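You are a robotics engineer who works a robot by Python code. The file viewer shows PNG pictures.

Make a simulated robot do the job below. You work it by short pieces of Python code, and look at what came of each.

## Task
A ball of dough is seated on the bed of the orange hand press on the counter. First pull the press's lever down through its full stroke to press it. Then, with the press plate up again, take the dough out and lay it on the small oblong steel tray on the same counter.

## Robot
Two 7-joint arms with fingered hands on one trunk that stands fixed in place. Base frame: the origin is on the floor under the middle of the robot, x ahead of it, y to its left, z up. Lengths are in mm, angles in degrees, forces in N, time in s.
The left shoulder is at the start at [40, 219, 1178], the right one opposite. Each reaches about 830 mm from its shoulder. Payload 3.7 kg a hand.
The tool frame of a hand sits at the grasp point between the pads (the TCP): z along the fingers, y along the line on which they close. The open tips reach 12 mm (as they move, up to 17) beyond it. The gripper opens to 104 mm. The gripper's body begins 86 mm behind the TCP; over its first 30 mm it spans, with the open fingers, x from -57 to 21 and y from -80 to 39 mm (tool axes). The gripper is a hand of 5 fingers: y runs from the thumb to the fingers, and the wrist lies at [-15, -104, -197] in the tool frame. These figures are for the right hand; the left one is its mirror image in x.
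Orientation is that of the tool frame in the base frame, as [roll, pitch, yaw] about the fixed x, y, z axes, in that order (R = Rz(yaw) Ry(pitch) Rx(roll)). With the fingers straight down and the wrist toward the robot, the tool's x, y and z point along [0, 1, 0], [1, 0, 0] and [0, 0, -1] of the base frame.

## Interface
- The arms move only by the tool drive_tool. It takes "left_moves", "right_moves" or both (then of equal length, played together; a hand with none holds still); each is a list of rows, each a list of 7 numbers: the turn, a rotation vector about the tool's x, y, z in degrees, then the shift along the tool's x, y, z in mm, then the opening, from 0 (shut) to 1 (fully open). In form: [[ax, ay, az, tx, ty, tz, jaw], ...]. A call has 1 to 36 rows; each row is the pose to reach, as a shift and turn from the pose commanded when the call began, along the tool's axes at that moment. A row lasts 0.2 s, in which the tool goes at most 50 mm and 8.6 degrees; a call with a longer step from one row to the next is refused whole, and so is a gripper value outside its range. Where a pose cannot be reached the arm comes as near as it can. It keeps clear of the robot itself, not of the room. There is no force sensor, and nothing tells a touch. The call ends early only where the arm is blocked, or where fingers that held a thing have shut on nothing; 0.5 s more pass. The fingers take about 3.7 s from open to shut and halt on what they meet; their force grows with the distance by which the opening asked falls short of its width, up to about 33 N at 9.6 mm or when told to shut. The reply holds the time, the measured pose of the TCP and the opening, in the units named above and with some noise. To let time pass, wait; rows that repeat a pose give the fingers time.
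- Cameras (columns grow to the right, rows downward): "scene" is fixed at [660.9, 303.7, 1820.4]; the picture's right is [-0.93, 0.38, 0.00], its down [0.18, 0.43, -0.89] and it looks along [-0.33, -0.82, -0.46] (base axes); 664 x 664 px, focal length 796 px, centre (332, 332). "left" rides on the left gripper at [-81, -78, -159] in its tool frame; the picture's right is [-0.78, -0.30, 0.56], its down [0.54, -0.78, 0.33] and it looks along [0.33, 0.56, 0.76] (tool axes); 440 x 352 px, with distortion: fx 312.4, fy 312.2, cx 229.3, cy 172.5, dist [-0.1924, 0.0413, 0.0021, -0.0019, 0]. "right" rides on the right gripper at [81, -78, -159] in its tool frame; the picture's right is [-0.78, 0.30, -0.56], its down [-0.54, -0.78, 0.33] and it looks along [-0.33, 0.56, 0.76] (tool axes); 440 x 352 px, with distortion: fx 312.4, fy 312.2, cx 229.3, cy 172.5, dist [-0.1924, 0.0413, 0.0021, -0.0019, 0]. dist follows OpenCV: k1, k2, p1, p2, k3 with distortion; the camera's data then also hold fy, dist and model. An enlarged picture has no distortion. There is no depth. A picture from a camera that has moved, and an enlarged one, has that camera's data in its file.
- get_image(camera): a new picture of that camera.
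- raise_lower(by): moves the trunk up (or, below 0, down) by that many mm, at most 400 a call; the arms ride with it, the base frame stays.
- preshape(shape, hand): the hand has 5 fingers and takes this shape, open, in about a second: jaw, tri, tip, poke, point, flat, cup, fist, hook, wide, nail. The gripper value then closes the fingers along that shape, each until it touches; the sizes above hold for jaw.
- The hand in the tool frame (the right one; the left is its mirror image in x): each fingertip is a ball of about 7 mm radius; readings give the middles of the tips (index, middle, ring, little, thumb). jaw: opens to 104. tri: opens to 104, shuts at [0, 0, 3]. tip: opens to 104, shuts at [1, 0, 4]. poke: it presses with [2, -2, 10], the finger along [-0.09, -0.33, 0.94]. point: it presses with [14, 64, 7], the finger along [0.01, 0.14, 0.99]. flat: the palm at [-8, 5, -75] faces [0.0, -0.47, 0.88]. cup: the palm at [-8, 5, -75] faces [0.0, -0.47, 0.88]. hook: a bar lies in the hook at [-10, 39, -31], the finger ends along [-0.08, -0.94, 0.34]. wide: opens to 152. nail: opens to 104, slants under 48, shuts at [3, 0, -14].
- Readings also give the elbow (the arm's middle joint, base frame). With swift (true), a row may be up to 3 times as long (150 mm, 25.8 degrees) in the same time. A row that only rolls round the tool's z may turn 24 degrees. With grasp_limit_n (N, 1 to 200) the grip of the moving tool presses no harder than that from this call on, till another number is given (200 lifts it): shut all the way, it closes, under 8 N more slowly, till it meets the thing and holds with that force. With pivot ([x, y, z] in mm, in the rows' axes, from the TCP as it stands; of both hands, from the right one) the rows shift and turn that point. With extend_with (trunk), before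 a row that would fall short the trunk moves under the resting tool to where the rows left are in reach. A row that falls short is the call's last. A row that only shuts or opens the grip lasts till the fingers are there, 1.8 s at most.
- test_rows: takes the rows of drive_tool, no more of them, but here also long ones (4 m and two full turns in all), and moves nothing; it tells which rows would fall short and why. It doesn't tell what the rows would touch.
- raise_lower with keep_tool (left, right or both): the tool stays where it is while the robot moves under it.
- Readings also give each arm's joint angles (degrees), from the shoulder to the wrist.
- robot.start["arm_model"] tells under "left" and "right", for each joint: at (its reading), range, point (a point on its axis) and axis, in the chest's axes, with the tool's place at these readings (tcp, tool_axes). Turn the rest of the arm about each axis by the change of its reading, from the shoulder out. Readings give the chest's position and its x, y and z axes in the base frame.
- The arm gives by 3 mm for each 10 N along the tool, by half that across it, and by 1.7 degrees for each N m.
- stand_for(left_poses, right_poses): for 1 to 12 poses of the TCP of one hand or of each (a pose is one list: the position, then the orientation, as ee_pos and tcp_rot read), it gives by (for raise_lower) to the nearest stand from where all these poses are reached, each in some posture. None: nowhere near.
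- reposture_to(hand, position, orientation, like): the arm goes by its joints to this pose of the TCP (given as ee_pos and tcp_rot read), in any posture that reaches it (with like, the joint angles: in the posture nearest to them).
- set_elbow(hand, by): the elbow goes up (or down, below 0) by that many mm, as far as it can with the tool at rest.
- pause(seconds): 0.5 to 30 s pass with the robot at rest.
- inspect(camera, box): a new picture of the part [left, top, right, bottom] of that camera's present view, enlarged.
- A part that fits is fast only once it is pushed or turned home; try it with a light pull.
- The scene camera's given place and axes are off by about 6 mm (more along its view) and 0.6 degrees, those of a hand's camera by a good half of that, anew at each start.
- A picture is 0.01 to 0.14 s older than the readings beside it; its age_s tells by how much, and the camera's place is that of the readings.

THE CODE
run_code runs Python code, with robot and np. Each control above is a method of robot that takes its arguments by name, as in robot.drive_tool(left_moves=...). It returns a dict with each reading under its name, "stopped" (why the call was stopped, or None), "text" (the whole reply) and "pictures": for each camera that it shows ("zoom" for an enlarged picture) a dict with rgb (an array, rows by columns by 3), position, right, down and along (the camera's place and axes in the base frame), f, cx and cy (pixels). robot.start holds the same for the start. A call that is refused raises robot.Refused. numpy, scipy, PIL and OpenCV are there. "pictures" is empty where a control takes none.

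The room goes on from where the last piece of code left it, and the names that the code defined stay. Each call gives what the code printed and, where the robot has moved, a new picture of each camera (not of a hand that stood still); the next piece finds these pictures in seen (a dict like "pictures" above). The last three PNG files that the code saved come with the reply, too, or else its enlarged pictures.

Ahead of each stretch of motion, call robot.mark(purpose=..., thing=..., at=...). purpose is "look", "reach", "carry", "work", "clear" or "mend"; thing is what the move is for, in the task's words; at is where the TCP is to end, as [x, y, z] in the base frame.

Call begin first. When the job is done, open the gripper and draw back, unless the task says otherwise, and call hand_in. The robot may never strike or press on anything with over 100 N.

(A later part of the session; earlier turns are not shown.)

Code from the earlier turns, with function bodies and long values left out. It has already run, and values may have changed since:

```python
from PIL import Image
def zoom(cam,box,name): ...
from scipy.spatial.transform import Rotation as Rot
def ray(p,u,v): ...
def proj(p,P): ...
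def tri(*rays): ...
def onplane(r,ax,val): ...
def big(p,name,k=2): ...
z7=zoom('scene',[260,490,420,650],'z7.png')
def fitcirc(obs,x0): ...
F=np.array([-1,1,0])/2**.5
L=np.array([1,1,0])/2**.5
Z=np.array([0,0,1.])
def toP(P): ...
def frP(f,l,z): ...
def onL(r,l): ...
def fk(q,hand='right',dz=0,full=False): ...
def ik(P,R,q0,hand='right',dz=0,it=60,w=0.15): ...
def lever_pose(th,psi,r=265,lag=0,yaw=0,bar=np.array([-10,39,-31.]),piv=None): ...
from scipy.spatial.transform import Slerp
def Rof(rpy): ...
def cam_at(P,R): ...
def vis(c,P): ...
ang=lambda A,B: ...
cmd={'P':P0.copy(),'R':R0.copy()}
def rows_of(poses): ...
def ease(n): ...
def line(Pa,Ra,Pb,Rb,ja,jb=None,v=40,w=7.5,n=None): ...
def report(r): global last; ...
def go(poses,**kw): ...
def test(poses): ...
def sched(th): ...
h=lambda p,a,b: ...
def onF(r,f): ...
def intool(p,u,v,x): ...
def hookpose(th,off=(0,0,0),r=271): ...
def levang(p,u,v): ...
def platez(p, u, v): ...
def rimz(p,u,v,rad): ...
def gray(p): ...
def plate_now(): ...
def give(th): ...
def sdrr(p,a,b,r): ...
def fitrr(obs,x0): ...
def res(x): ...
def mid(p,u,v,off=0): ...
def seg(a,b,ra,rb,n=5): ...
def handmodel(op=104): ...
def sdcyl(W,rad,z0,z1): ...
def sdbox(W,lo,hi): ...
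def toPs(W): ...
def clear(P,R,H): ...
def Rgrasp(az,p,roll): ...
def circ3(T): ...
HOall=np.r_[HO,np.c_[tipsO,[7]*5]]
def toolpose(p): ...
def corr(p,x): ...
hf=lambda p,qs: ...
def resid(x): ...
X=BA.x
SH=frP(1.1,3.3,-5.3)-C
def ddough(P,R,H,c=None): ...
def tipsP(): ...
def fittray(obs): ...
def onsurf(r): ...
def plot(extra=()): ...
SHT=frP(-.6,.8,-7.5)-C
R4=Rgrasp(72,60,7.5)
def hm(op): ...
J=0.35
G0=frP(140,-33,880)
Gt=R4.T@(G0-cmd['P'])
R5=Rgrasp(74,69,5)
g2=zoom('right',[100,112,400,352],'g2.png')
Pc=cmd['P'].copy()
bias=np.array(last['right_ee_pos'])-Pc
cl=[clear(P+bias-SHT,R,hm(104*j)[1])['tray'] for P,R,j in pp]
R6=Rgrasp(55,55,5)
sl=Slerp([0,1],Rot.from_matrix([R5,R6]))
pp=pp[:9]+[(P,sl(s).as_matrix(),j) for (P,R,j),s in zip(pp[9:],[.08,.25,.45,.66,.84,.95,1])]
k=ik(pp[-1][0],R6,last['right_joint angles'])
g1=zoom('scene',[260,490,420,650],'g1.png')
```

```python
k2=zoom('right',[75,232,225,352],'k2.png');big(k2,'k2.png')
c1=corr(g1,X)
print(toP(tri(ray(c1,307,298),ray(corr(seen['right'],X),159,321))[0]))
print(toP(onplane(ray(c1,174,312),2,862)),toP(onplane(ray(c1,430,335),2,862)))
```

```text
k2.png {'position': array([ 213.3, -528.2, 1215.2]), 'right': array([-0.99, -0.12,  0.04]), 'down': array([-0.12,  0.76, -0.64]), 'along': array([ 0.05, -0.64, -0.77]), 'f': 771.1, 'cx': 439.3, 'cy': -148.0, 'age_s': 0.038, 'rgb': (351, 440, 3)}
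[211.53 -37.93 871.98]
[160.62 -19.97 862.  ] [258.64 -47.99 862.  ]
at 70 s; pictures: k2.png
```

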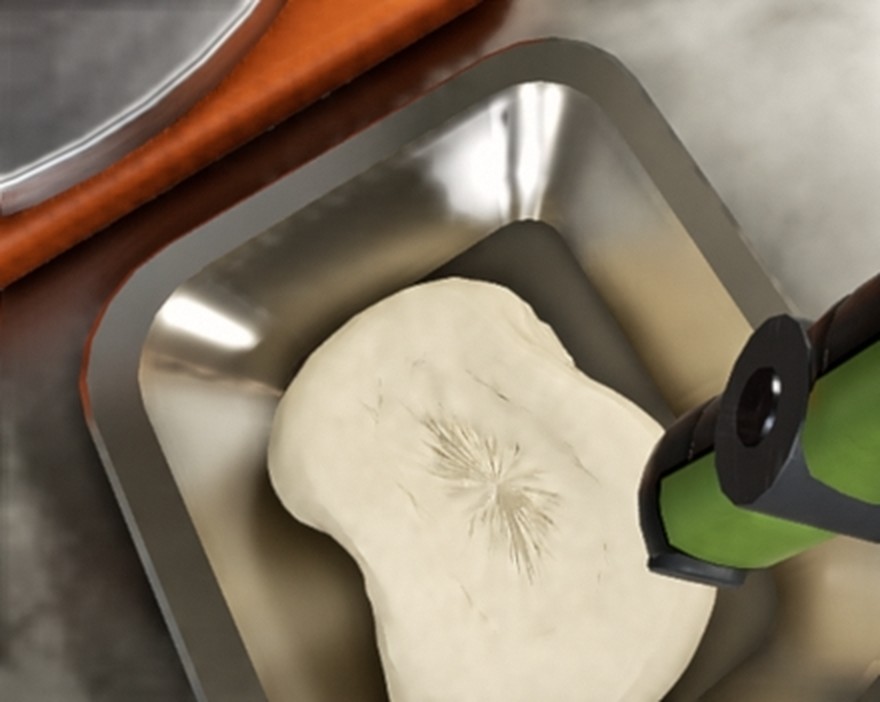

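Request:
hand_in()

```text
Handed in.
```

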